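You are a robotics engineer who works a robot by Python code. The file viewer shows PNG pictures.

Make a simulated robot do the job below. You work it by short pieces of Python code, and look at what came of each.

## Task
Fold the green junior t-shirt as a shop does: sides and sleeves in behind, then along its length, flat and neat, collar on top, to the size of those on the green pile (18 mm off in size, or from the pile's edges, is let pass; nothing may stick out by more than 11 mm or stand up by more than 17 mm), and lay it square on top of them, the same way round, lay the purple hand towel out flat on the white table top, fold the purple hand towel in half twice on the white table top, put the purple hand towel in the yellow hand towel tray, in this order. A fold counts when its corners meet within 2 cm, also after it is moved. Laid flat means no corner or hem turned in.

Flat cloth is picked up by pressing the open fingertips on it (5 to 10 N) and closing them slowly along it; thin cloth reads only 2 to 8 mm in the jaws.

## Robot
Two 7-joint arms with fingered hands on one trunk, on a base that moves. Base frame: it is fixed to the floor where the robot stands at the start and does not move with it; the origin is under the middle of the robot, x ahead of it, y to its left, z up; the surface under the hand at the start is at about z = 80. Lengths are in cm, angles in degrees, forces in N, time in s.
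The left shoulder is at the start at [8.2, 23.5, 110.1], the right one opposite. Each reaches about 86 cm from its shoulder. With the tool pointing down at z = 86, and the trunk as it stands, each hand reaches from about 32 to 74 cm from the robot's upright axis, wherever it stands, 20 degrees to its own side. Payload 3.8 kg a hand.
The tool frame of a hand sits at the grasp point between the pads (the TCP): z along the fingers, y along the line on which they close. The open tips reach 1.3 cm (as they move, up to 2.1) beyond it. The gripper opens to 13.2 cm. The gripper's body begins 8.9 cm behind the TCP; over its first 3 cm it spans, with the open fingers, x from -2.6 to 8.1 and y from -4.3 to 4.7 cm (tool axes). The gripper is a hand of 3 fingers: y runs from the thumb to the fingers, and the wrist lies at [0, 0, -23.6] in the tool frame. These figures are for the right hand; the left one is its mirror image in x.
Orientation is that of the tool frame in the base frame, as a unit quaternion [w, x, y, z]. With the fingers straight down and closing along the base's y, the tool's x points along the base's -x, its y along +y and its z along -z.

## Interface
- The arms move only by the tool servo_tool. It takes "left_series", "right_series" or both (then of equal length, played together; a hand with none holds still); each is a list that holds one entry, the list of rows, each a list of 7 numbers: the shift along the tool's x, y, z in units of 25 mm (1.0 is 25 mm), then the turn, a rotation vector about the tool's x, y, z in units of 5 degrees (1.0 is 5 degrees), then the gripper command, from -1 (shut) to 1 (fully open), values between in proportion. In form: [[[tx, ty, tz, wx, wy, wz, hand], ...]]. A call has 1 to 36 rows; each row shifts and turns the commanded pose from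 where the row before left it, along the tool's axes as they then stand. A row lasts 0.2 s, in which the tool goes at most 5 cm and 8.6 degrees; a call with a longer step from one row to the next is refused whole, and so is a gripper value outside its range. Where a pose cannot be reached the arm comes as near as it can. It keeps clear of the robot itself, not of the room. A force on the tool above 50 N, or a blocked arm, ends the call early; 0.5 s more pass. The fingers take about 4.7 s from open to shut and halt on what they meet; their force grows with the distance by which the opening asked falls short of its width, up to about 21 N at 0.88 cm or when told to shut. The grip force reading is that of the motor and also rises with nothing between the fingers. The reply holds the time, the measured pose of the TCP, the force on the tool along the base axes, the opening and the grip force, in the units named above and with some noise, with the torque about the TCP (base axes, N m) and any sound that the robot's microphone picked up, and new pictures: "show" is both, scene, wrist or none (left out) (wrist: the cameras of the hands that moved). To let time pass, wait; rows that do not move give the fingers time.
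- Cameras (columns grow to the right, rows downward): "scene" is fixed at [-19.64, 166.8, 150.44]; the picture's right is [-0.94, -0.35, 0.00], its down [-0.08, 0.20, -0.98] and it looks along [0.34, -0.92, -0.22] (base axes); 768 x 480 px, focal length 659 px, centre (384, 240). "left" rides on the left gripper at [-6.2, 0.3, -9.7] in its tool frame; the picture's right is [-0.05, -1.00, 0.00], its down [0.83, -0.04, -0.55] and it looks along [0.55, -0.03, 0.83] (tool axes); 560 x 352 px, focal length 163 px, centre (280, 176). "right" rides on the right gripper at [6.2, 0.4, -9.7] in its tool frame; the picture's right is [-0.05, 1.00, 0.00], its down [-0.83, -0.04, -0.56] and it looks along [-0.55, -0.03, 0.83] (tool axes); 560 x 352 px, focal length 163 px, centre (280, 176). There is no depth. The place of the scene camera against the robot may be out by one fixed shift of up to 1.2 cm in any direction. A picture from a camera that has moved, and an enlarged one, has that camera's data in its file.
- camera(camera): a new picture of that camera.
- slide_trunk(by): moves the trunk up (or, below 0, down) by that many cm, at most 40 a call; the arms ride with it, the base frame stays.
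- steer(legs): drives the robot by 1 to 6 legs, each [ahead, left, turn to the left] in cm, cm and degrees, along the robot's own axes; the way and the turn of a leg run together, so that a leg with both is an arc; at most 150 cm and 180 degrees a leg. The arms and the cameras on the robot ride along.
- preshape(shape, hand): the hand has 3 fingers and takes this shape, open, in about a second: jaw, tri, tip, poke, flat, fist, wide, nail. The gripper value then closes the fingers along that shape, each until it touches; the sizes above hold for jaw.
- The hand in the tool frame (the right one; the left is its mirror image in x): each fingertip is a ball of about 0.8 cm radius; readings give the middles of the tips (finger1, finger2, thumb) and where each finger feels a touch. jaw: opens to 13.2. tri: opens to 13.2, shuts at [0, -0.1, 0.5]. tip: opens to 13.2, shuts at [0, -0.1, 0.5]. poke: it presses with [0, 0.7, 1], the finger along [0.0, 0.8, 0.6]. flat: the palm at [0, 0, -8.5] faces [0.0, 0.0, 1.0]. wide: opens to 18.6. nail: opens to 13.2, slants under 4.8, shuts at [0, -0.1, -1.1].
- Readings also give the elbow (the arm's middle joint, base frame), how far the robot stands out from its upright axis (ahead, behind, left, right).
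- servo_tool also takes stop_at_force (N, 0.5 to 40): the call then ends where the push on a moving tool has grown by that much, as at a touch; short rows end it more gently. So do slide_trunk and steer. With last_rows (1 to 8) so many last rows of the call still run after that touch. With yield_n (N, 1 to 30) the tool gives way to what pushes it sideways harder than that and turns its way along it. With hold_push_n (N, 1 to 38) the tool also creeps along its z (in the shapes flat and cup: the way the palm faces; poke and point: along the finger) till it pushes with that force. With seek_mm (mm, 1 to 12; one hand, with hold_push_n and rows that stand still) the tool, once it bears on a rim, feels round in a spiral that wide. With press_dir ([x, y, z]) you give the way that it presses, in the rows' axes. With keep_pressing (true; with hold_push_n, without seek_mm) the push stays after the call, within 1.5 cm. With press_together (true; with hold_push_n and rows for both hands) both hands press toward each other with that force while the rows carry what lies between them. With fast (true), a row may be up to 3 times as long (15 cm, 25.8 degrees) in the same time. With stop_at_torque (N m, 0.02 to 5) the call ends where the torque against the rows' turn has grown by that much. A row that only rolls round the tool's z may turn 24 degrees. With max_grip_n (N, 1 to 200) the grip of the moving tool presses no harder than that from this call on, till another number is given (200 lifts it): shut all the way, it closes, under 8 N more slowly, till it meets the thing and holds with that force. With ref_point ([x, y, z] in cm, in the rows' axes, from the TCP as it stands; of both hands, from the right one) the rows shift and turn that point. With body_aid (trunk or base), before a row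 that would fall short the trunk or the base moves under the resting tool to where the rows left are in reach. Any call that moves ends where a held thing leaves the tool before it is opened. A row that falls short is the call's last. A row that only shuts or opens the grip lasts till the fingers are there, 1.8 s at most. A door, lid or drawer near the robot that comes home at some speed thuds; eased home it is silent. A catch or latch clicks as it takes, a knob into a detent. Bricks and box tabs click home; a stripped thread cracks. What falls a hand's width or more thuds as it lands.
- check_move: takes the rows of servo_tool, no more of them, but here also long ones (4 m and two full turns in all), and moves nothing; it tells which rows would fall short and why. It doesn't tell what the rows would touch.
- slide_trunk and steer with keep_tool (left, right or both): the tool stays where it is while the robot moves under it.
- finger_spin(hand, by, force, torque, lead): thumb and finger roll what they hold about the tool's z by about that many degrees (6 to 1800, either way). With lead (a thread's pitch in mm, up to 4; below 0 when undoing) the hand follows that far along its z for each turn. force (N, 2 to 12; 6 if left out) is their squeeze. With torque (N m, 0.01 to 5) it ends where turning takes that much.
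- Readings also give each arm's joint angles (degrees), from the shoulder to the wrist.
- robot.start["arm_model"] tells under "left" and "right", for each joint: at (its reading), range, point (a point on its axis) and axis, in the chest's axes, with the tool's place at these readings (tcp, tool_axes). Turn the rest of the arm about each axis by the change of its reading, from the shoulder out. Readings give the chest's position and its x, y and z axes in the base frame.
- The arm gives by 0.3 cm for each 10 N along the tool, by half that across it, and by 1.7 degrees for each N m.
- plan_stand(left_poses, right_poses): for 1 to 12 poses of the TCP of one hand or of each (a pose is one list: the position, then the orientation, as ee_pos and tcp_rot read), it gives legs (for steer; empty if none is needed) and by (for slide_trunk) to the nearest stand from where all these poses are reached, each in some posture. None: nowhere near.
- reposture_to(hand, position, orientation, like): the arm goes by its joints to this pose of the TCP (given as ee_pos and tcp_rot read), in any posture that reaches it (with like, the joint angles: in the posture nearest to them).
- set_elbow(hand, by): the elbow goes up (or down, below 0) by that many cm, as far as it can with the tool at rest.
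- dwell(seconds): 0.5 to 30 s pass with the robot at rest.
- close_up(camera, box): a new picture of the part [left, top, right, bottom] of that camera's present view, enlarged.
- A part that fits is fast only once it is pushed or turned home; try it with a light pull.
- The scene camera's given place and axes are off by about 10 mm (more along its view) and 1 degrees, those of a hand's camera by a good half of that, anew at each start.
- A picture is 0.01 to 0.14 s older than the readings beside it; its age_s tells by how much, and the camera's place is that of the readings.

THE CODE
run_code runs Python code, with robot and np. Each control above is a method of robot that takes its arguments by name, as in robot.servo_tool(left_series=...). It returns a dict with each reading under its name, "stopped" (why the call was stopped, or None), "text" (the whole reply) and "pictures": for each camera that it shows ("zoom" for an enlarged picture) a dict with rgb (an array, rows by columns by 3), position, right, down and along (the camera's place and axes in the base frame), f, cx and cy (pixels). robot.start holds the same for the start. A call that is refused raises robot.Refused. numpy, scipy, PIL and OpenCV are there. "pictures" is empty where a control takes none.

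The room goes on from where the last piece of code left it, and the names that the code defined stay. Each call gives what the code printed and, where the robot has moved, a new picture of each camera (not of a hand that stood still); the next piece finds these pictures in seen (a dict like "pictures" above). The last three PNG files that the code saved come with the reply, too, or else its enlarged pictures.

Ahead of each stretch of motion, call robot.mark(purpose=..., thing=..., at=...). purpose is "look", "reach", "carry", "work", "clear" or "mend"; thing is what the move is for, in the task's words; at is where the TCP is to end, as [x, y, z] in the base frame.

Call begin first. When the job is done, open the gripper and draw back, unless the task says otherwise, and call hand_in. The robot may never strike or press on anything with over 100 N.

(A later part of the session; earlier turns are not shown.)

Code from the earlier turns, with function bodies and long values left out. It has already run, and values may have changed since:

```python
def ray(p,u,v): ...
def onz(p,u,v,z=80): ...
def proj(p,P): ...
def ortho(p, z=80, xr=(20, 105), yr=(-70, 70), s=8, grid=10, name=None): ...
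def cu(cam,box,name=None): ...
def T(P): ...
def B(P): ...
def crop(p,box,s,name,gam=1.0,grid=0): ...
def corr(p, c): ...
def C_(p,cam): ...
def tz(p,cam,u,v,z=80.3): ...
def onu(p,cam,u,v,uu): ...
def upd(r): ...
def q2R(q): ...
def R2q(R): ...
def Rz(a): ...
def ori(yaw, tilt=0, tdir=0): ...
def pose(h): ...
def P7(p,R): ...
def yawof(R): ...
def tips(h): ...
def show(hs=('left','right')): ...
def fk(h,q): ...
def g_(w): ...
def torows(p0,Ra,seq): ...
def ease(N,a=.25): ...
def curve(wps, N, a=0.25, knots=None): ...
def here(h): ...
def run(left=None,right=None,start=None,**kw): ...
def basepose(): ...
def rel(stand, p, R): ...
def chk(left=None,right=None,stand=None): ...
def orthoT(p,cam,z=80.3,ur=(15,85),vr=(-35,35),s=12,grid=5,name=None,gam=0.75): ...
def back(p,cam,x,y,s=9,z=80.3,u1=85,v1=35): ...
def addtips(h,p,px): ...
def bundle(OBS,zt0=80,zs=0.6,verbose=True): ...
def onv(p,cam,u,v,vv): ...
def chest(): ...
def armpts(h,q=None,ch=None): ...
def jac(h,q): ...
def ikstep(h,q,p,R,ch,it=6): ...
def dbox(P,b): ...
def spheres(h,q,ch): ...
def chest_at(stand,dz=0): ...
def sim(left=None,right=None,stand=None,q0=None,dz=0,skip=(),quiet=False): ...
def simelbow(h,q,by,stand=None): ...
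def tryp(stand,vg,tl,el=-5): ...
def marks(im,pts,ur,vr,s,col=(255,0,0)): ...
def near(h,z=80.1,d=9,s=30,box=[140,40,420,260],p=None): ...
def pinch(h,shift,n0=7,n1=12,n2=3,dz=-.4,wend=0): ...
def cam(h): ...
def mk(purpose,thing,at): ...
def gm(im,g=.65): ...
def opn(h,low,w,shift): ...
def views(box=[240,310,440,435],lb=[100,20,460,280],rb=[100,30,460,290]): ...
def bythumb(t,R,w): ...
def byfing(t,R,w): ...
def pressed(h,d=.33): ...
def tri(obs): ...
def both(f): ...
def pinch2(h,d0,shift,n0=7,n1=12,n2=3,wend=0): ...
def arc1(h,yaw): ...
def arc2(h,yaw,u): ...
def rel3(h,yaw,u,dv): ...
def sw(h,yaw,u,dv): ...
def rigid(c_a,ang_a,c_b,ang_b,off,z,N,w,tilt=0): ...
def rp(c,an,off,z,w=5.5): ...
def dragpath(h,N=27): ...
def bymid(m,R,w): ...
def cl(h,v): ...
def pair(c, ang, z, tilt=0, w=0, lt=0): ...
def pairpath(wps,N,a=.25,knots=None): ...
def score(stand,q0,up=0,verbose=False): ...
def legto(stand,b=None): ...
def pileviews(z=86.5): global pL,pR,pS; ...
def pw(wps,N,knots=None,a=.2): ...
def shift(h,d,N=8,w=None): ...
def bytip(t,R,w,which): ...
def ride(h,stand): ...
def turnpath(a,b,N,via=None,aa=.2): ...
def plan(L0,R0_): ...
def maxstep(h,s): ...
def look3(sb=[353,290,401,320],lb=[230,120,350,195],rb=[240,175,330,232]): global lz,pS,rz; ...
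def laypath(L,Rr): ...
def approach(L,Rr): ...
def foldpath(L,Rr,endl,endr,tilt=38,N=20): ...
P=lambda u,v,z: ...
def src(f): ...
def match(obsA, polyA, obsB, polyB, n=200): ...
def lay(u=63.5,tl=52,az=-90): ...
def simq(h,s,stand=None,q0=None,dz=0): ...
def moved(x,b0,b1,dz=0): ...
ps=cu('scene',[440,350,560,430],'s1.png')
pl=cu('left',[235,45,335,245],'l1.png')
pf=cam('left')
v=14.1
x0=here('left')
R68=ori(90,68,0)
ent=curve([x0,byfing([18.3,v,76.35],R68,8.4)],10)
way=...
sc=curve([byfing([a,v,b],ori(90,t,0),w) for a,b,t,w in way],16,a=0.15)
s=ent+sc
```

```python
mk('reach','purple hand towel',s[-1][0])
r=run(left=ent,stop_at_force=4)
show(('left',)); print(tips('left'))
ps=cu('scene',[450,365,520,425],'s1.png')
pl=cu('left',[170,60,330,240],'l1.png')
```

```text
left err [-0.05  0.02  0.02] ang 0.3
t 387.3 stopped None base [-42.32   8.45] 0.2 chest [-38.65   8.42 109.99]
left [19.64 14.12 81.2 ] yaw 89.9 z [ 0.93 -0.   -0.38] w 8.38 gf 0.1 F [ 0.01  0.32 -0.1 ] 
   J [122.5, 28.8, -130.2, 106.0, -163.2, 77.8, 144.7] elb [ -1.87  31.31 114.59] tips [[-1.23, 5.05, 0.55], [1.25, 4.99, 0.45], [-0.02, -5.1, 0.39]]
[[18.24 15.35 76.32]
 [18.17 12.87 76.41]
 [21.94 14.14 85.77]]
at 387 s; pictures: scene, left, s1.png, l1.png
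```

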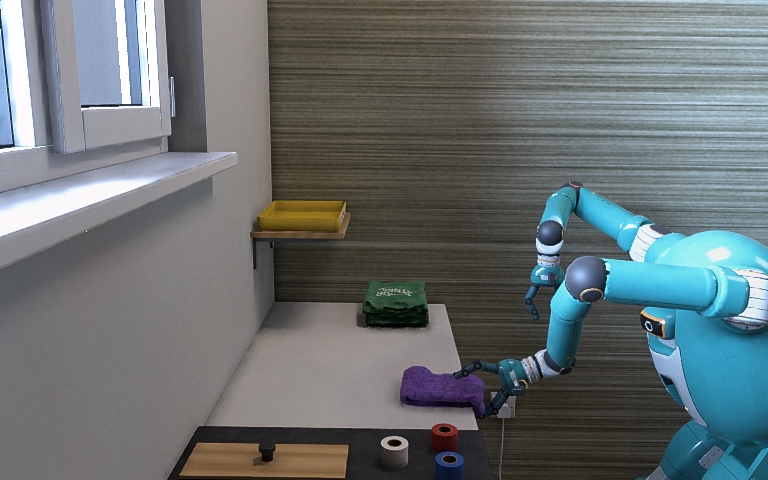

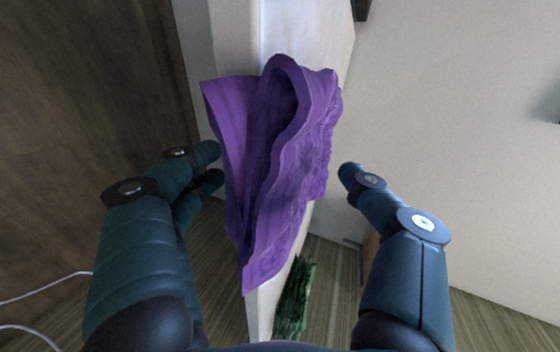

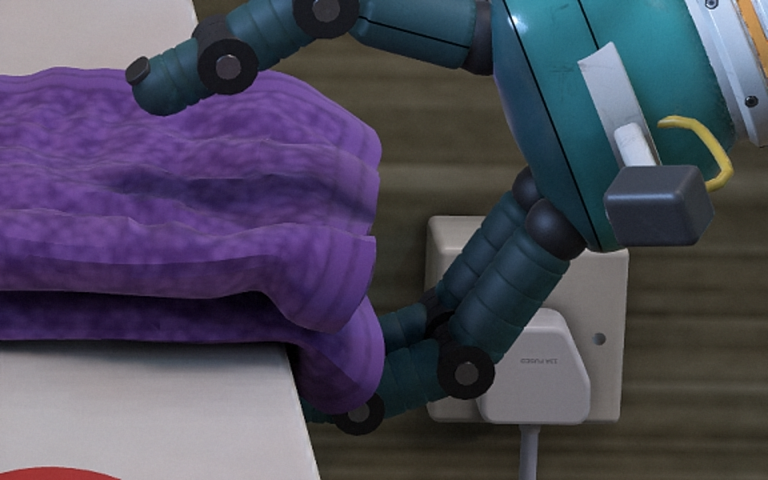

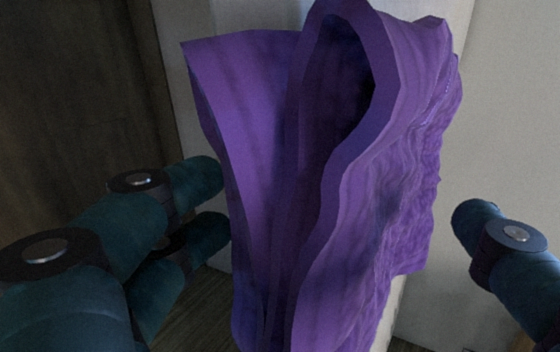

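```python
for uu in (16.4,17.0,17.4,17.8):
    print(uu,[onu(pl,'left',x,y,uu).round(2) for x,y in [(190,85),(200,120),(213,150)]])
print('slab',[onu(pl,'left',x,y,18.85).round(2) for x,y in [(188,10),(287,10)]])
```

```text
16.4 [array([16.4 , 18.82, 78.59]), array([16.4 , 18.04, 78.69]), array([16.4 , 17.33, 78.94])]
17.0 [array([17.  , 18.66, 77.98]), array([17.  , 17.8 , 78.09]), array([17.  , 17.02, 78.36])]
17.4 [array([17.4 , 18.56, 77.57]), array([17.4 , 17.64, 77.69]), array([17.4 , 16.81, 77.98])]
17.8 [array([17.8 , 18.45, 77.16]), array([17.8 , 17.49, 77.29]), array([17.8 , 16.6 , 77.59])]
slab [array([18.85, 20.21, 76.56]), array([18.85, 20.37, 79.79])]
at 387 s; pictures: none, as the robot has not moved
```

```python
pf2=cam('left'); crop(pf2,[160,0,300,200],4,'l1g.png',gam=0.7,grid=10)
for x in (205,212,260):
    print(x,[onu(pf2,'left',x,40,uu).round(2) for uu in (18.35,18.85)])
```

```text
205 [array([18.35, 21.25, 77.44]), array([18.85, 21.3 , 76.99])]
212 [array([18.35, 21.25, 77.87]), array([18.85, 21.3 , 77.44])]
260 [array([18.35, 21.28, 80.44]), array([18.85, 21.34, 80.17])]
at 387 s; pictures: l1g.png
```

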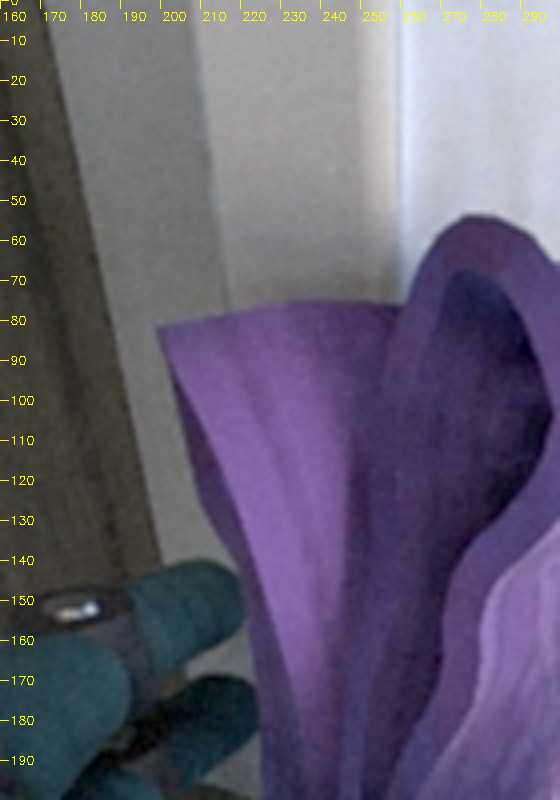

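```python
way=[(18.15,76.8,68,8.4),(17.65,77.15,68,8.2),(17.15,77.65,67,7.9),(16.8,78.3,66,7.5),(16.7,79.1,64,7.0),(17.2,79.9,62,6.4),(17.9,80.7,60,5.6)]
sc=curve([here('left')]+[byfing([a,v,b],ori(90,t,0),w) for a,b,t,w in way],16,a=0.15)
print(maxstep('left',sc))
r=run(left=sc,stop_at_force=6)
show(('left',)); print(tips('left'))
ps=cu('scene',[450,365,520,425],'s1.png')
pl=cu('left',[170,40,370,280],'l1.png')
```

```text
(np.float64(0.3686815271980416), np.float64(0.8393619356634935))
left err [ 0.02 -0.02 -0.06] ang 0.3
t 390.8 stopped None base [-42.32   8.45] 0.2 chest [-38.67   8.41 110.09]
left [19.27 14.08 84.02] yaw 89.9 z [ 0.87 -0.   -0.5 ] w 5.6 gf 0.1 F [0.48 0.15 0.  ] 
   J [128.5, 33.6, -127.6, 109.8, -154.3, 69.7, 138.6] elb [ -2.67  33.   118.91] tips [[-1.16, 3.73, 0.55], [1.15, 3.59, 0.47], [-0.04, -3.69, 0.39]]
[[17.9  15.24 80.51]
 [17.89 12.93 80.67]
 [21.43 14.12 87.03]]
at 391 s; pictures: scene, left, s1.png, l1.png
```

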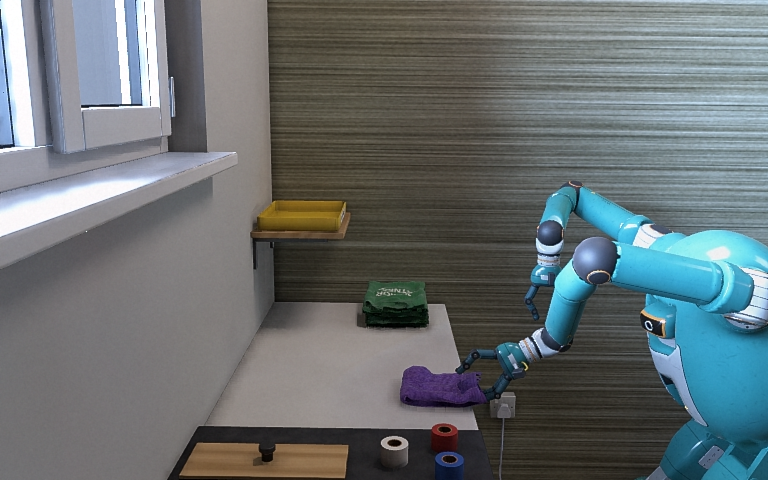

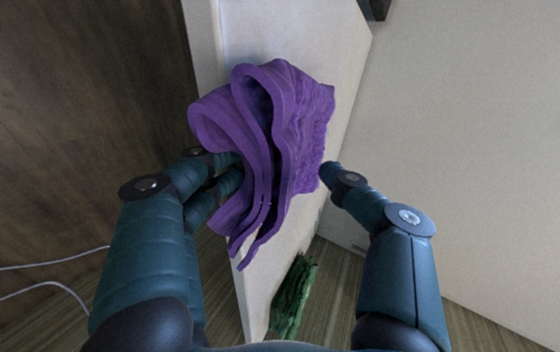

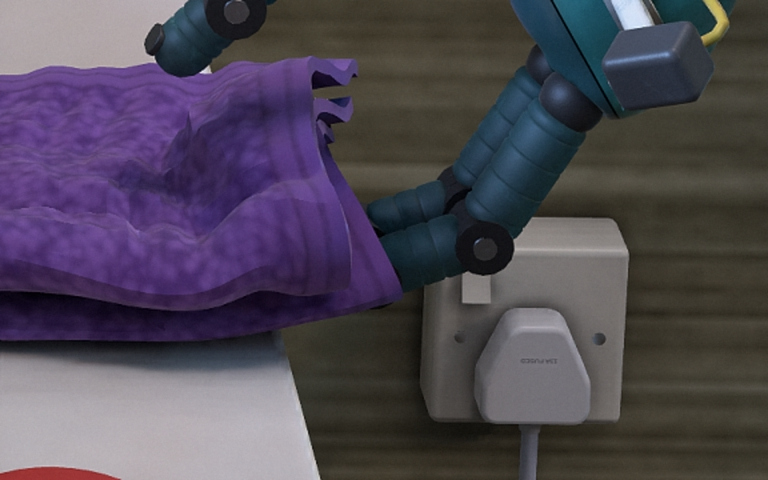

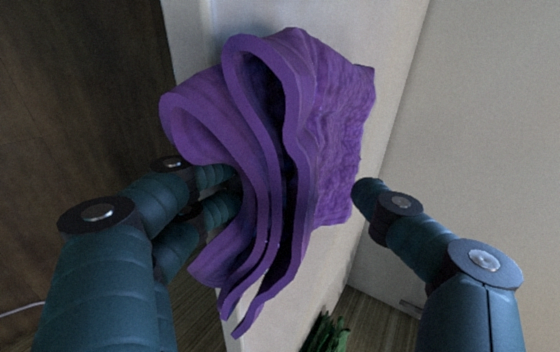

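```python
pl=cu('left',[180,110,300,230],'l1.png')
crop(pl,[80,0,480,352],2.6,'l1g.png',gam=0.5,grid=50)
pr=cam('right'); crop(pr,[100,180,260,340],5,'r1g.png',gam=0.7,grid=20)
```

```text
at 391 s; pictures: l1.png, l1g.png, r1g.png
```

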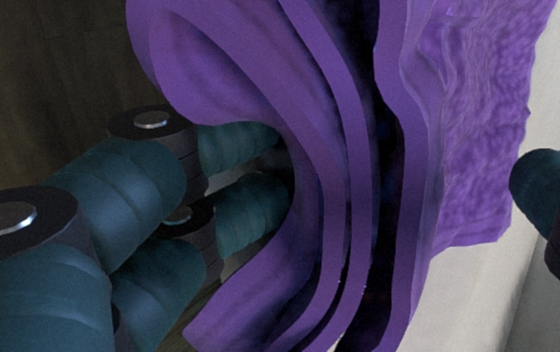

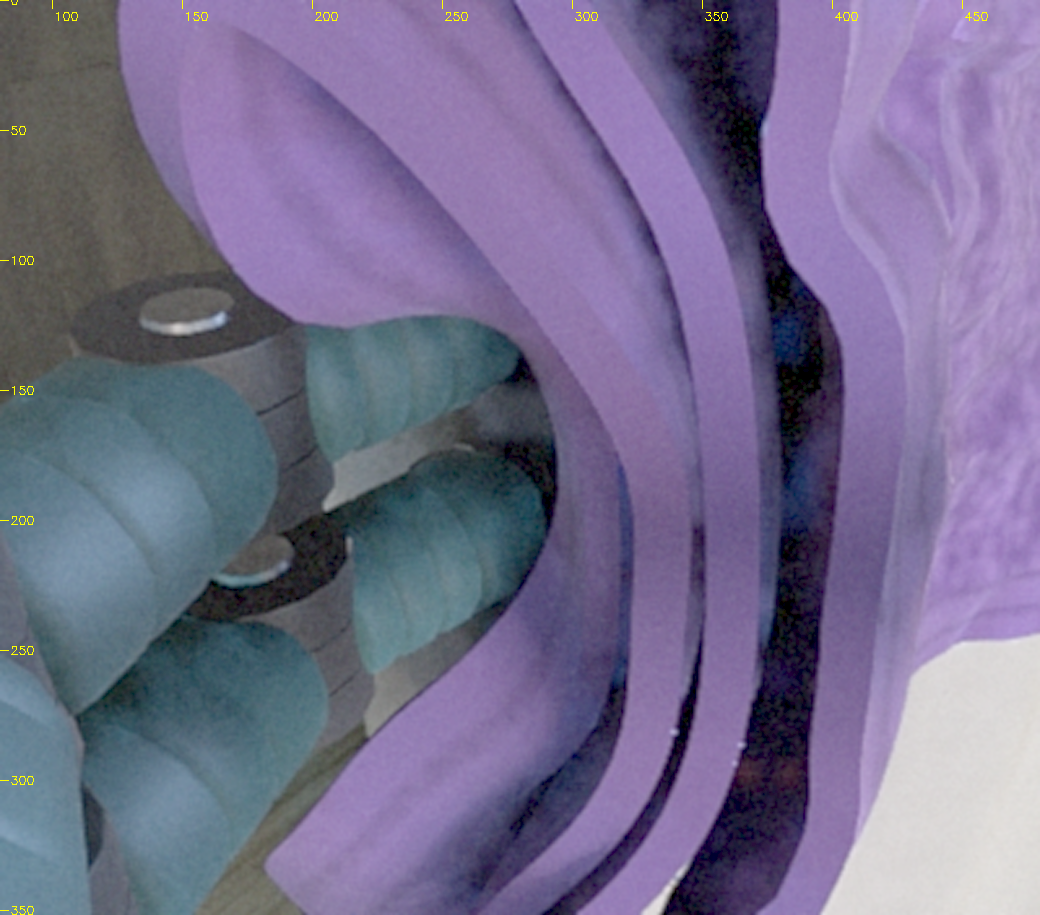

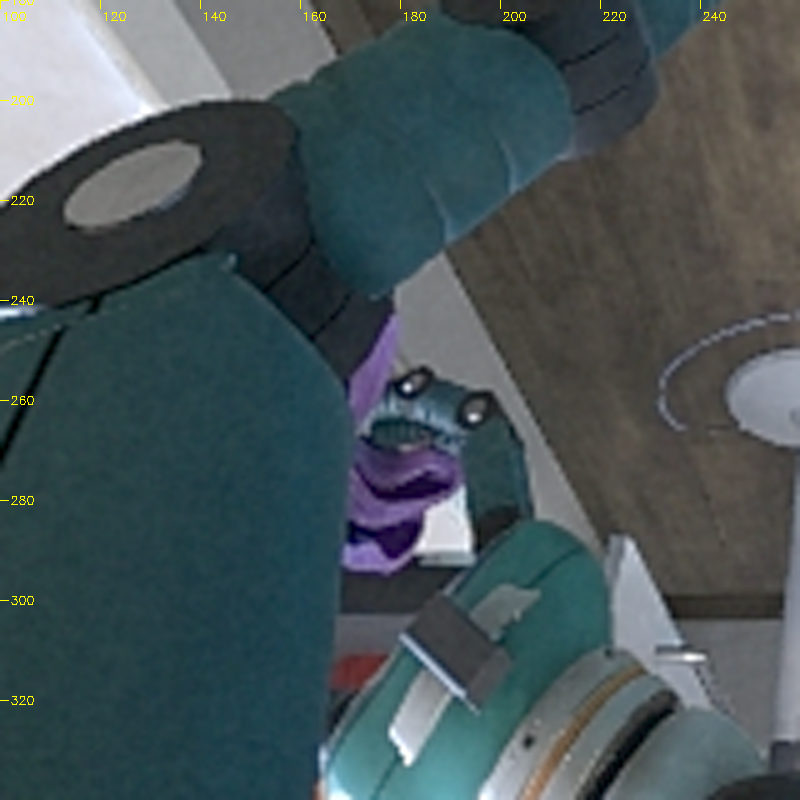

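```python
pz=pl
def vz(x,y,v=14.0): return onv(pz,'left',x,y,v).round(2)
for nm,(x,y) in dict(bottom=(293,190),third=(335,200),second=(358,200),top=(408,200)).items():
    print(nm,[vz(x,y,vv) for vv in (13.5,14.0,14.5,15,15.5)])
for nm,(x,y),vv in [('top hem mid',(320,160),14.5),('top hem crest',(308,60),12),('lower tip',(402,297),19.5),('upper tip',(350,288),20.5),('NR',(357,68),8),('FR',(352,108),8),('FL',(333,133),7)]:
    print(nm,onv(ps,'scene',x,y,vv).round(2))
```

```text
bottom [array([18.15, 13.5 , 81.67]), array([17.6 , 14.  , 82.18]), array([17.05, 14.5 , 82.7 ]), array([16.5 , 15.  , 83.21]), array([15.95, 15.5 , 83.72])]
third [array([18.4 , 13.5 , 82.81]), array([17.83, 14.  , 83.24]), array([17.26, 14.5 , 83.67]), array([16.69, 15.  , 84.1 ]), array([16.12, 15.5 , 84.53])]
second [array([18.72, 13.5 , 83.29]), array([18.13, 14.  , 83.68]), array([17.53, 14.5 , 84.08]), array([16.94, 15.  , 84.47]), array([16.35, 15.5 , 84.87])]
top [array([19.44, 13.5 , 84.33]), array([18.79, 14.  , 84.65]), array([18.15, 14.5 , 84.97]), array([17.5 , 15.  , 85.29]), array([16.86, 15.5 , 85.61])]
top hem mid [16.76 14.5  83.26]
top hem crest [16.87 12.   85.38]
lower tip [14.95 19.5  81.29]
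upper tip [16.65 20.5  82.05]
NR [14.73  8.   83.37]
FR [14.83  8.   82.02]
FL [15.23  7.   80.71]
at 391 s; pictures: none, as the robot has not moved
```

```python
R60=ori(90,60,0)
wp=[here('left'),byfing([16.0,v,80.3],R60,5.8),byfing([15.0,v,78.5],R60,7.0),byfing([15.4,v,76.0],R60,8.6),bythumb([22.9,v,84.3],R60,9.5)]
s=curve(wp,18)
s2=[bythumb([22.9,v,84.3-0.25*i],R60,9.5) for i in range(1,11)]
s3=curve([s2[-1],bythumb([20.4,v,81.8],R60,9.5)],6)
print(maxstep('left',s)); chk(left=s+s2+s3)
for x in s[::2]+[s2[-1]]:
    p,R,w=x; print((p+R@np.array([0,w/2+0.8,0.52])).round(2),(p+R@np.array([0,-w/2-0.85,0.4])).round(2),round(w,1))
```

```text
(np.float64(0.6323278828331638), np.float64(0.10395000020787507))
every row is in reach
left fingertips at the last pose, as now bent (base frame): [[9.7, 19.8, 73.7], [10.6, 17.6, 73.8], [13.5, 19.9, 80.1]]
[17.85 14.08 80.63] [21.34 14.08 86.99] 5.6
[17.22 14.09 80.58] [20.75 14.09 86.99] 5.7
[16.21 14.1  80.38] [19.81 14.1  86.87] 5.8
[15.29 14.1  79.33] [19.26 14.1  86.46] 6.5
[14.98 14.1  77.77] [19.42 14.1  85.71] 7.4
[15.3  14.1  76.28] [20.21 14.1  85.02] 8.4
[15.93 14.1  75.38] [21.11 14.1  84.59] 8.9
[16.83 14.1  74.8 ] [22.19 14.1  84.34] 9.3
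[17.36 14.1  74.6 ] [22.82 14.1  84.3 ] 9.5
[17.43 14.1  72.08] [22.9 14.1 81.8] 9.5
at 391 s; pictures: scene
```

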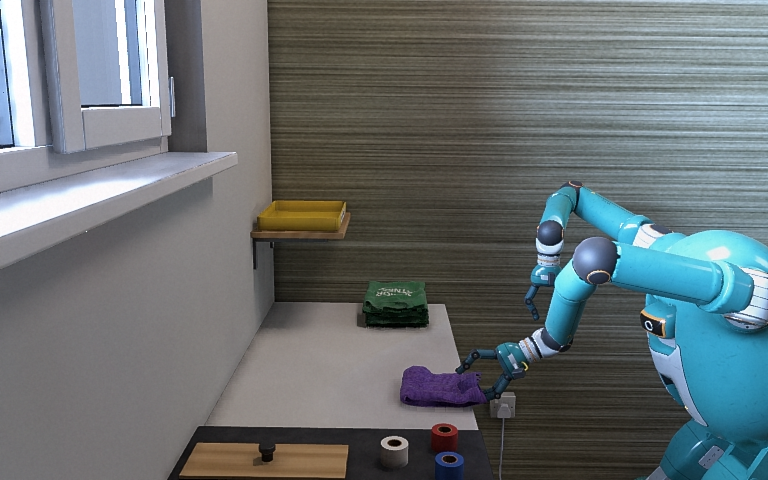

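```python
mk('mend','purple hand towel',s2[-1][0])
sa=curve([here('left'),byfing([15.9,v,80.3],R60,5.6)],6)
r=run(left=sa)
show(('left',)); print(tips('left'))
ps=cu('scene',[450,365,520,425],'s1.png')
pl=cu('left',[160,70,340,260],'l1.png')
```

```text
left err [-0.03  0.    0.07] ang 0.1
t 392.2 stopped None base [-42.32   8.45] 0.2 chest [-38.69   8.41 110.12]
left [17.22 14.1  83.75] yaw 90.0 z [ 0.87 -0.   -0.5 ] w 5.63 gf 0.0 F [0.38 0.18 0.1 ] 
   J [128.9, 32.8, -128.1, 113.4, -154.3, 72.8, 140.9] elb [ -2.7   32.58 119.09] tips [[-1.16, 3.73, 0.55], [1.15, 3.59, 0.47], [-0.04, -3.69, 0.39]]
[[15.83 15.26 80.24]
 [15.83 12.95 80.41]
 [19.41 14.14 86.75]]
at 392 s; pictures: scene, left, s1.png, l1.png
```

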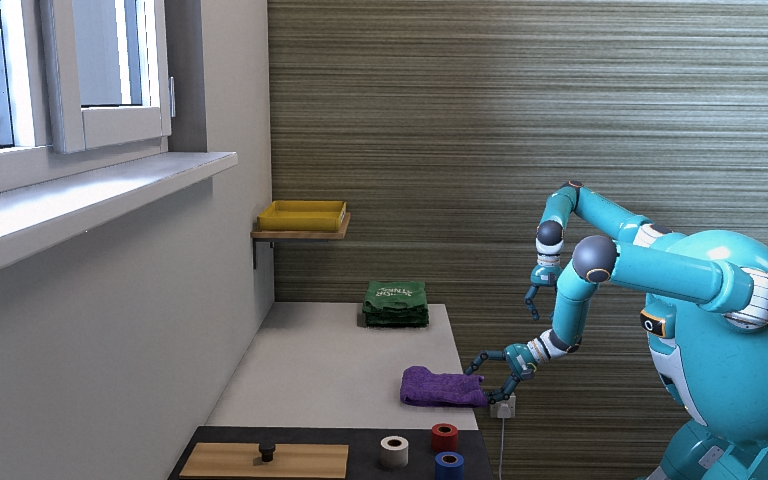

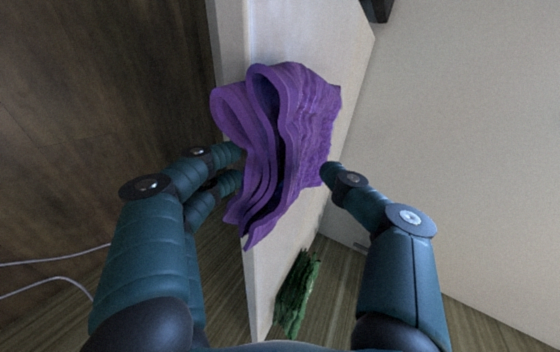

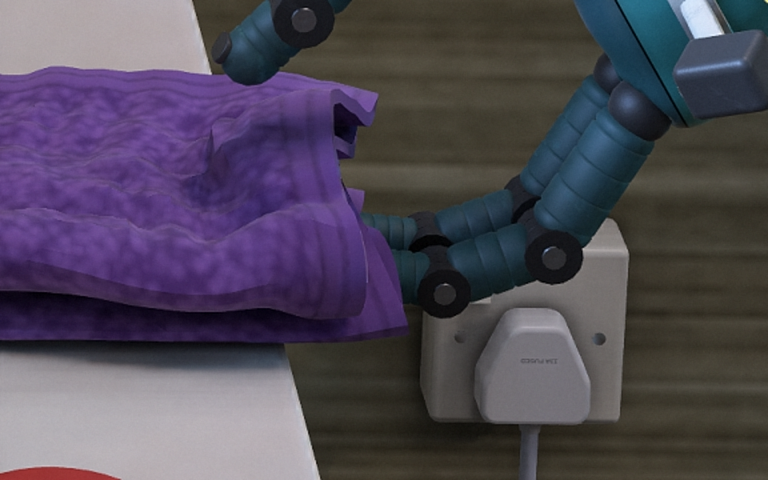

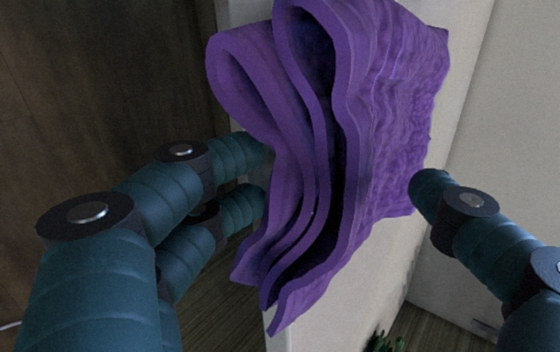

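```python
wp=[here('left'),byfing([15.0,v,79.2],R60,6.4),byfing([14.9,v,77.6],R60,7.6),byfing([15.4,v,76.0],R60,8.6),bythumb([22.9,v,84.4],R60,9.5)]
s=curve(wp,13)
r=run(left=s)
show(('left',)); print(tips('left'))
ps=cu('scene',[440,365,520,425],'s1.png')
pl=cu('left',[160,30,400,290],'l1.png')
```

```text
left err [ 0.02 -0.   -0.04] ang 0.1
t 395.2 stopped None base [-42.32   8.45] 0.2 chest [-38.66   8.41 110.1 ]
left [19.77 14.1  79.71] yaw 90.0 z [ 0.87 -0.   -0.5 ] w 9.41 gf 0.0 F [0.07 0.19 0.  ] 
   J [123.4, 30.0, -129.3, 104.4, -157.4, 69.0, 141.0] elb [ -2.05  31.82 115.61] tips [[-1.24, 5.53, 0.6], [1.22, 5.47, 0.48], [-0.04, -5.61, 0.38]]
[[17.53 15.34 74.62]
 [17.45 12.88 74.73]
 [22.91 14.13 84.38]]
at 395 s; pictures: scene, left, s1.png, l1.png
```

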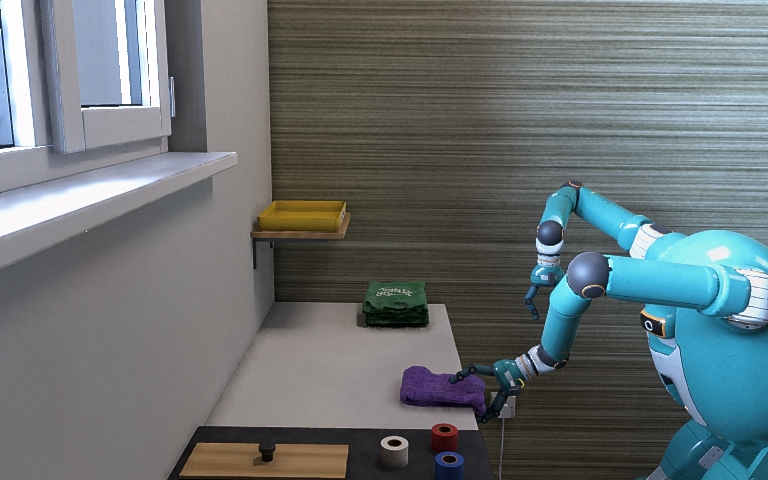

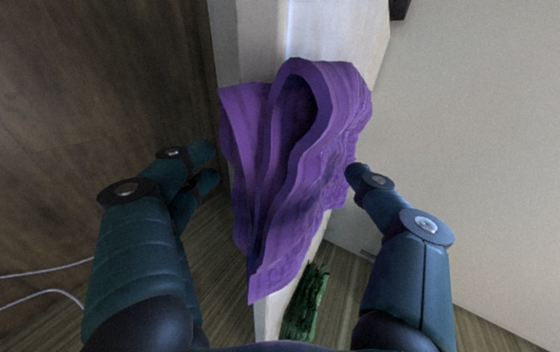

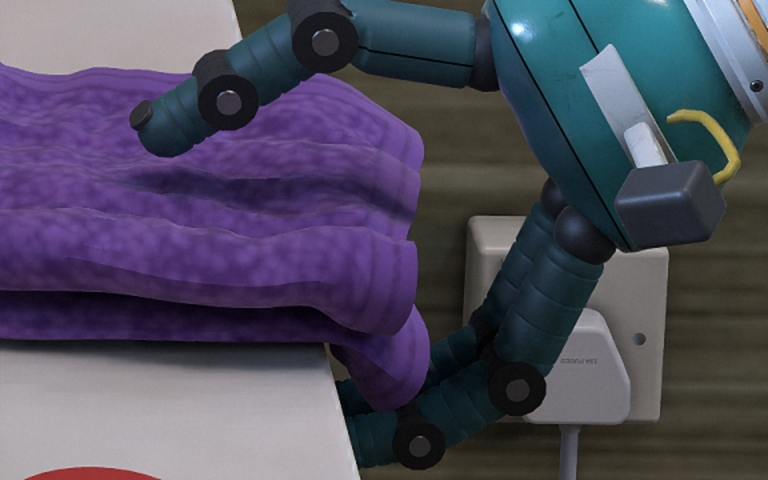

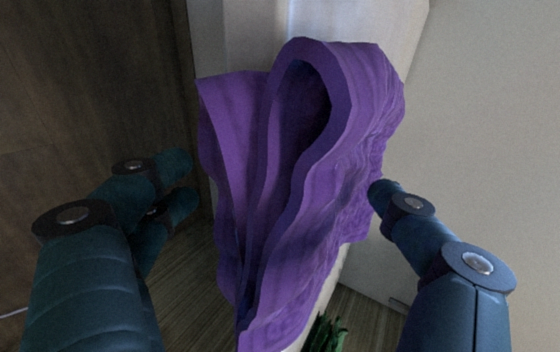

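```python
s2=[bythumb([22.9,v,84.4-0.25*i],R60,9.5) for i in range(1,12)]
mk('carry','purple hand towel',bythumb([20.5,v,82.3],R60,9.5)[0])
r=run(left=s2,stop_at_force=2.2)
show(('left',)); print(tips('left'))
```

```text
left err [0.01 0.02 0.24] ang 0.4
STOPPED stopped in row 11 (left hand): the force on the tool changed by as much as was asked; the commanded pose now lies on the row's line, as far along as the tool got
t 398.1 stopped stopped in row 11 (left hand): the force on the tool changed by as much as was asked; the commanded pose now lies on the row's line, as far along as the tool got base [-42.31   8.45] 0.2 chest [-38.69   8.41 110.1 ]
left [19.76 14.12 77.24] yaw 90.5 z [ 0.87  0.01 -0.5 ] w 9.5 gf 0.1 F [0.2  0.25 2.1 ] 
   J [119.6, 28.4, -129.1, 101.3, -159.2, 69.8, 141.5] elb [ -1.83  31.52 113.21] tips [[-1.24, 5.53, 0.6], [1.22, 5.47, 0.48], [0.04, -5.86, 0.47]]
[[17.52 15.34 72.15]
 [17.46 12.88 72.26]
 [23.09 14.11 82.08]]
at 398 s; pictures: scene, left
```

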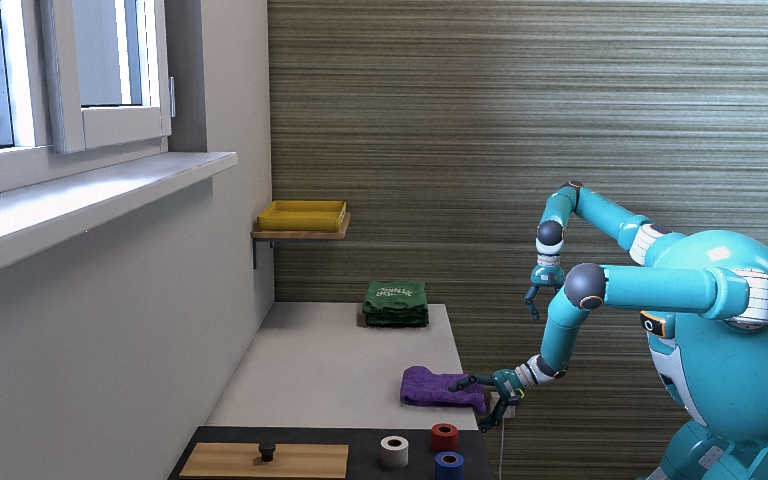

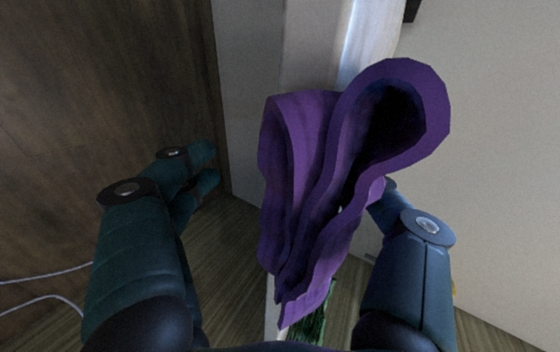

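```python
p,R,w=here('left')
s=curve([(p+np.array([0,0,-0.08]),R,w),(p+np.array([-2.5,0,-0.08]),R,w)],7)
r=run(left=s)
show(('left',)); print(tips('left'))
ps=cu('scene',[400,360,520,430],'s1.png')
pl=cu('left',[160,30,460,340],'l1.png')
```

```text
left err [ 0.07 -0.06  0.16] ang 0.2
t 399.8 stopped None base [-42.32   8.45] 0.2 chest [-38.69   8.41 110.1 ]
left [17.33 14.06 77.32] yaw 90.7 z [ 0.87  0.01 -0.5 ] w 9.42 gf 0.0 F [1.2  0.09 2.7 ] 
   J [119.4, 28.6, -128.5, 106.0, -159.8, 74.3, 142.7] elb [ -1.84  31.75 113.1 ] tips [[-1.24, 5.53, 0.6], [1.22, 5.47, 0.48], [0.03, -5.57, 0.35]]
[[15.09 15.27 72.22]
 [15.04 12.81 72.34]
 [20.41 14.07 81.98]]
at 400 s; pictures: scene, left, s1.png, l1.png
```

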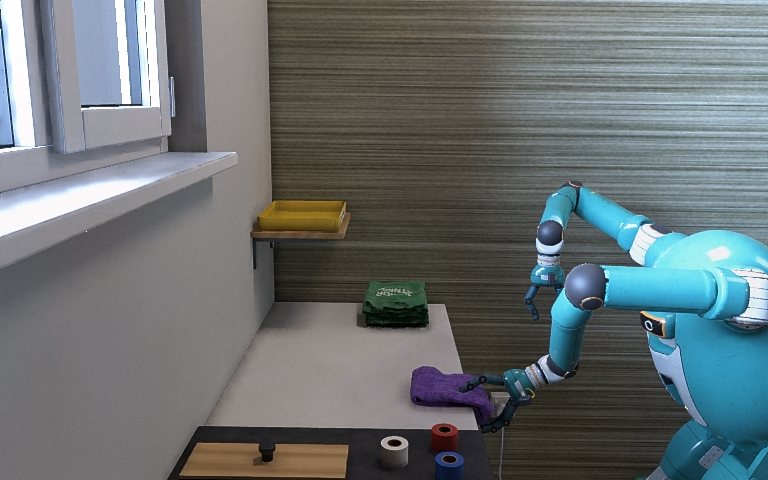

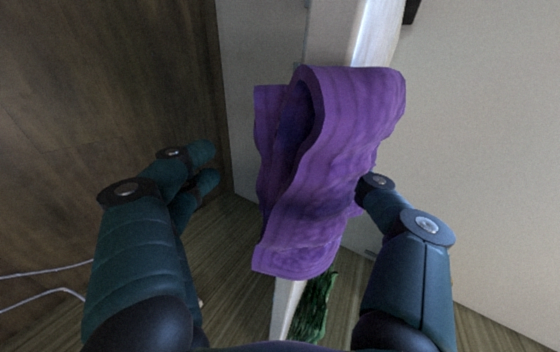

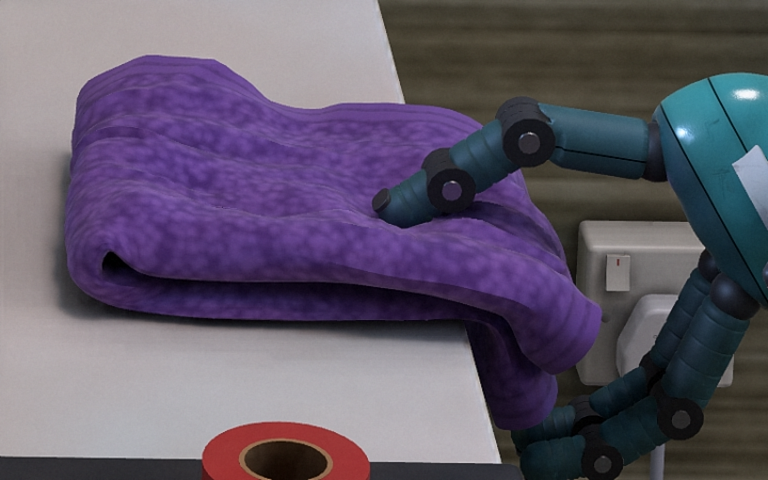

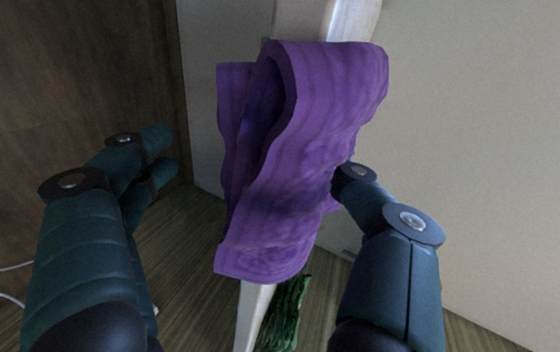

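```python
ps=cu('scene',[465,385,515,435],'s1.png')
pl=cu('left',[220,60,360,290],'l1.png')
pf3=cam('left'); print(T(pf3['position']))
crop(pl,[150,0,450,352],3,'l1g.png',gam=0.55,grid=50)
```

```text
[ 8.59 20.27 81.91]
at 401 s; pictures: s1.png, l1.png, l1g.png
```

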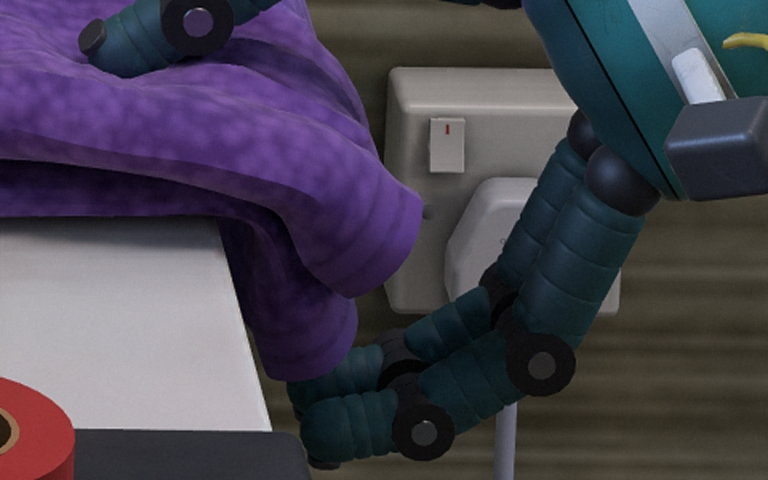

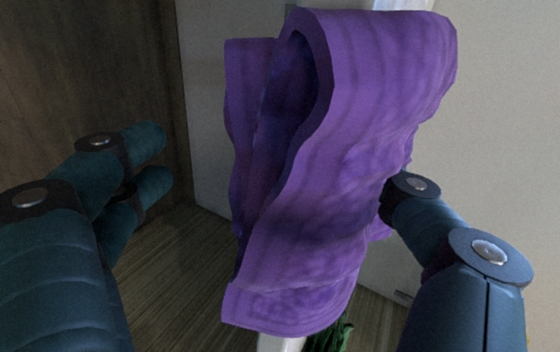

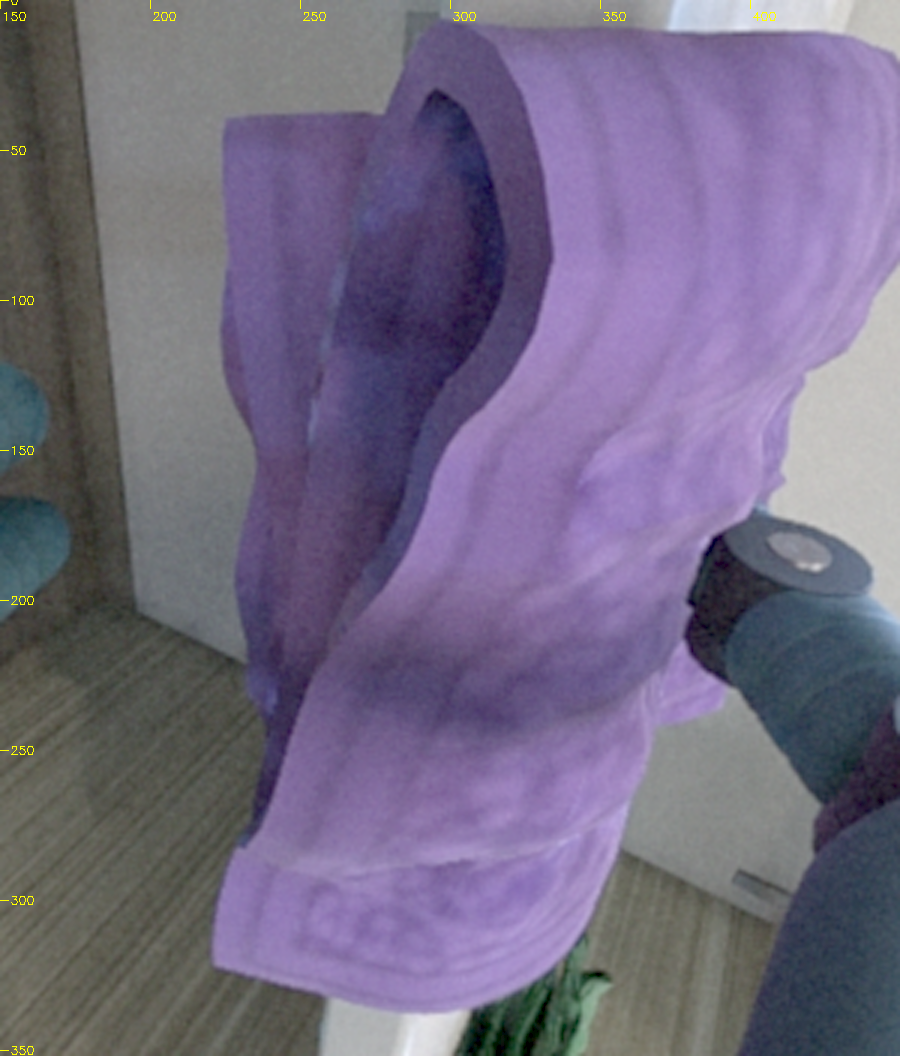

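```python
off=np.array([0.55,0,0.45])
for nm,(x,y),vv in [('finger a',(335,432),15.27),('lower tube inner',(268,378),18.5),('lower tube tip',(305,381),19.7),('lower tube outer',(357,320),18),('upper tip',(350,297),20.7),('upper out',(422,215),19)]:
    print(nm,(onv(ps,'scene',x,y,vv)+off).round(2))
for uu in (16.5,17.3,18.0,18.5):
    print(uu,[onu(pl,'left',x,y,uu).round(1) for x,y in [(225,42),(224,110),(235,155),(229,190),(233,230)]])
```

```text
finger a [15.03 15.27 72.3 ]
lower tube inner [17.3 18.5 75.5]
lower tube tip [16.58 19.7  76.07]
lower tube outer [15.08 18.   76.83]
upper tip [15.74 20.7  78.85]
upper out [13.78 19.   80.17]
16.5 [array([16.5, 19.3, 75.9]), array([16.5, 16.8, 75.7]), array([16.5, 14.9, 76.3]), array([16.5, 12.8, 75.9]), array([16.5, 10.1, 76.1])]
17.3 [array([17.3, 19.2, 75.2]), array([17.3, 16.5, 75.1]), array([17.3, 14.3, 75.7]), array([17.3, 12. , 75.3]), array([17.3,  9.1, 75.5])]
18.0 [array([18. , 19.1, 74.7]), array([18. , 16.2, 74.5]), array([18. , 13.9, 75.2]), array([18. , 11.4, 74.7]), array([18. ,  8.2, 75. ])]
18.5 [array([18.5, 19.1, 74.3]), array([18.5, 15.9, 74.1]), array([18.5, 13.5, 74.8]), array([18.5, 10.9, 74.3]), array([18.5,  7.5, 74.6])]
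at 401 s; pictures: none, as the robot has not moved
```

```python
def F(a,b,t,w): return byfing([a,v,b],ori(90,t,0),w)
for tl in (72,76,80):
    ent=curve([here('left'),F(15.6,73.3,63,9.5),F(18,73.5,tl-4,9.5),F(20.4,73.7,tl,9.5)],12)
    way=[(20.4,73.7,tl,9.5),(20.3,74.6,tl,9.2),(18.6,75.3,tl,8.6),(17.5,76.2,tl-2,8.0),(16.7,77.3,tl-5,7.3),(16.2,78.5,68,6.6),(16.0,79.7,63,6.0),(16.0,80.5,60,5.4)]
    sc=curve([F(*x) for x in way],18,a=0.15)
    print(tl,maxstep('left',ent+sc)); chk(left=ent+sc)
for x in (ent+sc)[::3]:
    p,R,w=x; print((p+R@np.array([0,w/2+0.8,0.52])).round(2),(p+R@np.array([0,-w/2-0.85,0.4])).round(2),round(w,1))
```

```text
72 (np.float64(0.7272310999623434), np.float64(1.5215729193714829))
every row is in reach
left fingertips at the last pose, as now bent (base frame): [[8.9, 19.5, 78.6], [9.6, 17.2, 78.6], [14.4, 20.2, 88.3]]
76 (np.float64(0.7315678257566133), np.float64(1.900451569563958))
every row is in reach
left fingertips at the last pose, as now bent (base frame): [[8.9, 19.5, 78.6], [9.6, 17.3, 78.6], [14.4, 20.2, 88.3]]
80 (np.float64(0.8419133750552465), np.float64(2.3428224523028804))
every row is in reach
left fingertips at the last pose, as now bent (base frame): [[8.9, 19.6, 78.6], [9.6, 17.3, 78.6], [14.4, 20.2, 88.3]]
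[15.1  14.04 72.41] [20.48 14.1  82.18] 9.5
[16.1 14.1 73.4] [20.55 14.1  83.62] 9.5
[17.29 14.1  73.45] [20.46 14.1  84.14] 9.5
[19.52 14.1  73.63] [21.57 14.1  84.59] 9.5
[20.4  14.1  73.89] [22.21 14.1  84.84] 9.4
[19.32 14.1  75.04] [21.02 14.1  85.38] 8.8
[17.23 14.1  76.5 ] [19.21 14.1  85.75] 7.8
[16.44 14.1  77.86] [19.01 14.1  86.11] 7.0
[16.13 14.1  78.83] [19.24 14.1  86.28] 6.4
[15.99 14.1  80.15] [19.4  14.1  86.63] 5.7
at 401 s; pictures: scene
```

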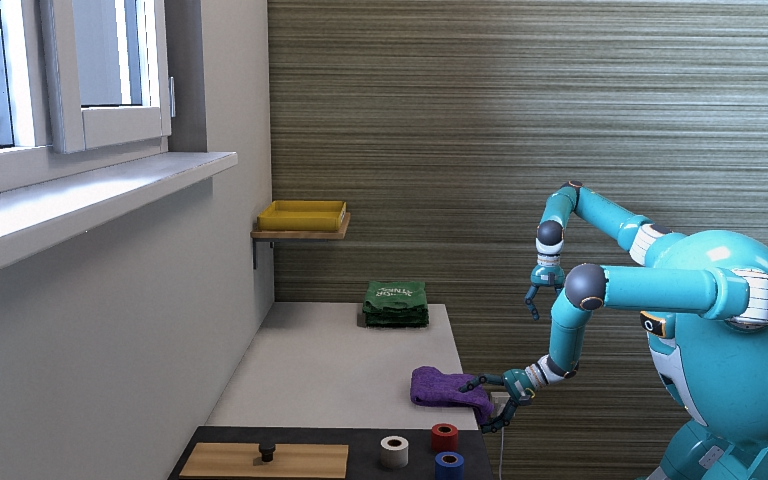

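```python
tl=78
ent=curve([here('left'),F(15.6,73.2,63,9.5),F(18,73.4,tl-4,9.5),F(20.4,73.6,tl,9.5)],12)
mk('reach','purple hand towel',F(16.0,80.5,60,5.4)[0])
r=run(left=ent)
show(('left',)); print(tips('left'))
ps=cu('scene',[400,360,520,440],'s1.png')
pl=cu('left',[160,30,420,330],'l1.png')
```

```text
left err [-0.02 -0.   -0.16] ang 0.7
t 403.5 stopped None base [-42.32   8.45] 0.2 chest [-38.69   8.41 110.18]
left [21.03 14.1  78.98] yaw 88.3 z [ 0.98 -0.   -0.22] w 9.34 gf 0.0 F [ 0.26  0.12 -0.1 ] 
   J [121.4, 15.4, -143.4, 96.6, -164.0, 82.8, 159.6] elb [ -2.52  24.96 111.99] tips [[-1.24, 5.53, 0.6], [1.22, 5.47, 0.48], [0.03, -5.57, 0.35]]
[[20.42 15.37 73.46]
 [20.31 12.91 73.53]
 [22.58 14.03 84.34]]
at 403 s; pictures: scene, left, s1.png, l1.png
```

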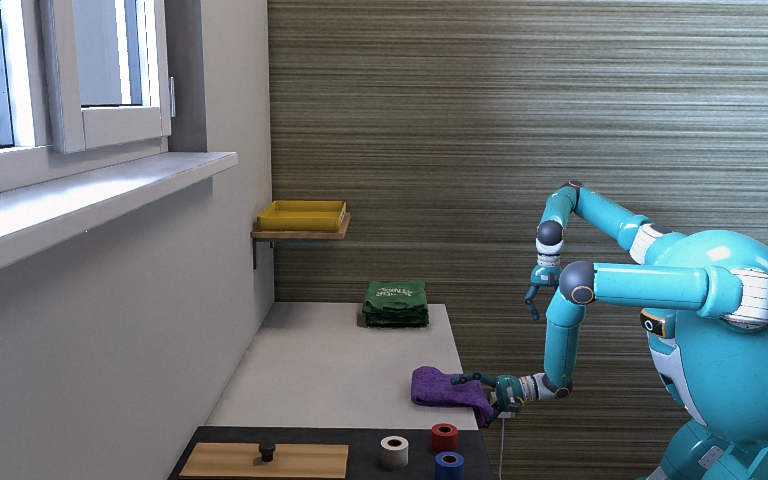

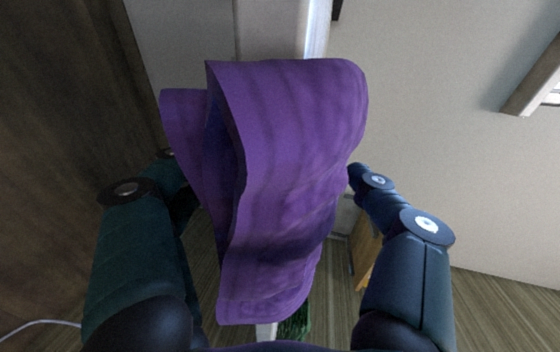

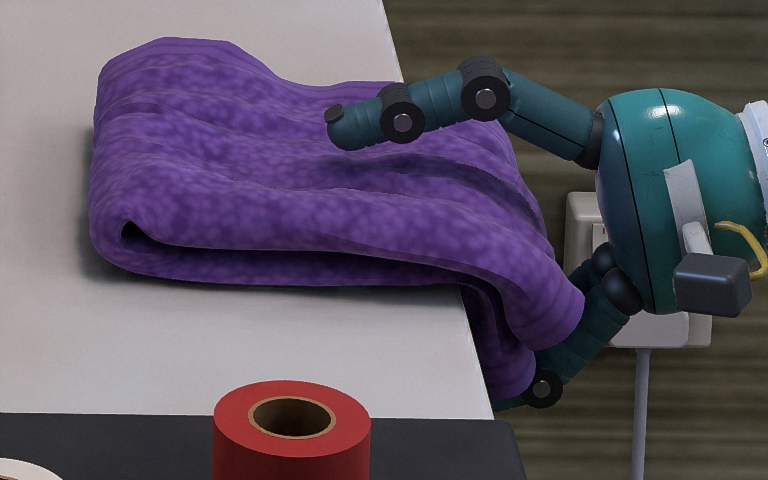

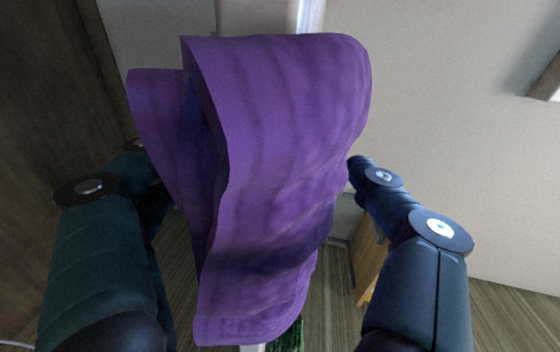

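```python
way=[(20.3,74.6,77,9.2),(18.6,75.3,77,8.6),(17.5,76.2,75,8.0),(16.7,77.3,72,7.3),(16.2,78.5,68,6.6),(16.0,79.6,63,6.0),(16.0,80.3,60,5.4)]
sc=curve([here('left')]+[F(*x) for x in way],19,a=0.15)
print(maxstep('left',sc)); chk(left=sc)
r=run(left=sc)
show(('left',)); print(tips('left'))
ps=cu('scene',[400,355,520,430],'s1.png')
pl=cu('left',[160,30,400,310],'l1.png')
```

```text
(np.float64(0.7430317369925239), np.float64(1.5428359789190385))
every row is in reach
left fingertips at the last pose, as now bent (base frame): [[8.9, 19.5, 78.5], [9.7, 17.2, 78.6], [14.3, 20.2, 88.3]]
left err [-0.04 -0.01 -0.  ] ang 0.3
t 407.5 stopped None base [-42.32   8.45] 0.2 chest [-38.68   8.41 110.16]
left [17.26 14.09 83.59] yaw 90.1 z [ 0.87  0.   -0.5 ] w 5.46 gf 0.0 F [ 0.32  0.31 -0.3 ] 
   J [128.5, 32.5, -128.1, 113.0, -154.4, 73.3, 141.1] elb [ -2.69  32.35 118.91] tips [[-1.12, 3.5, 0.63], [1.22, 3.61, 0.54], [0.02, -3.7, 0.45]]
[[16.07 15.21 80.24]
 [15.94 12.87 80.19]
 [19.48 14.07 86.58]]
at 408 s; pictures: scene, left, s1.png, l1.png
```

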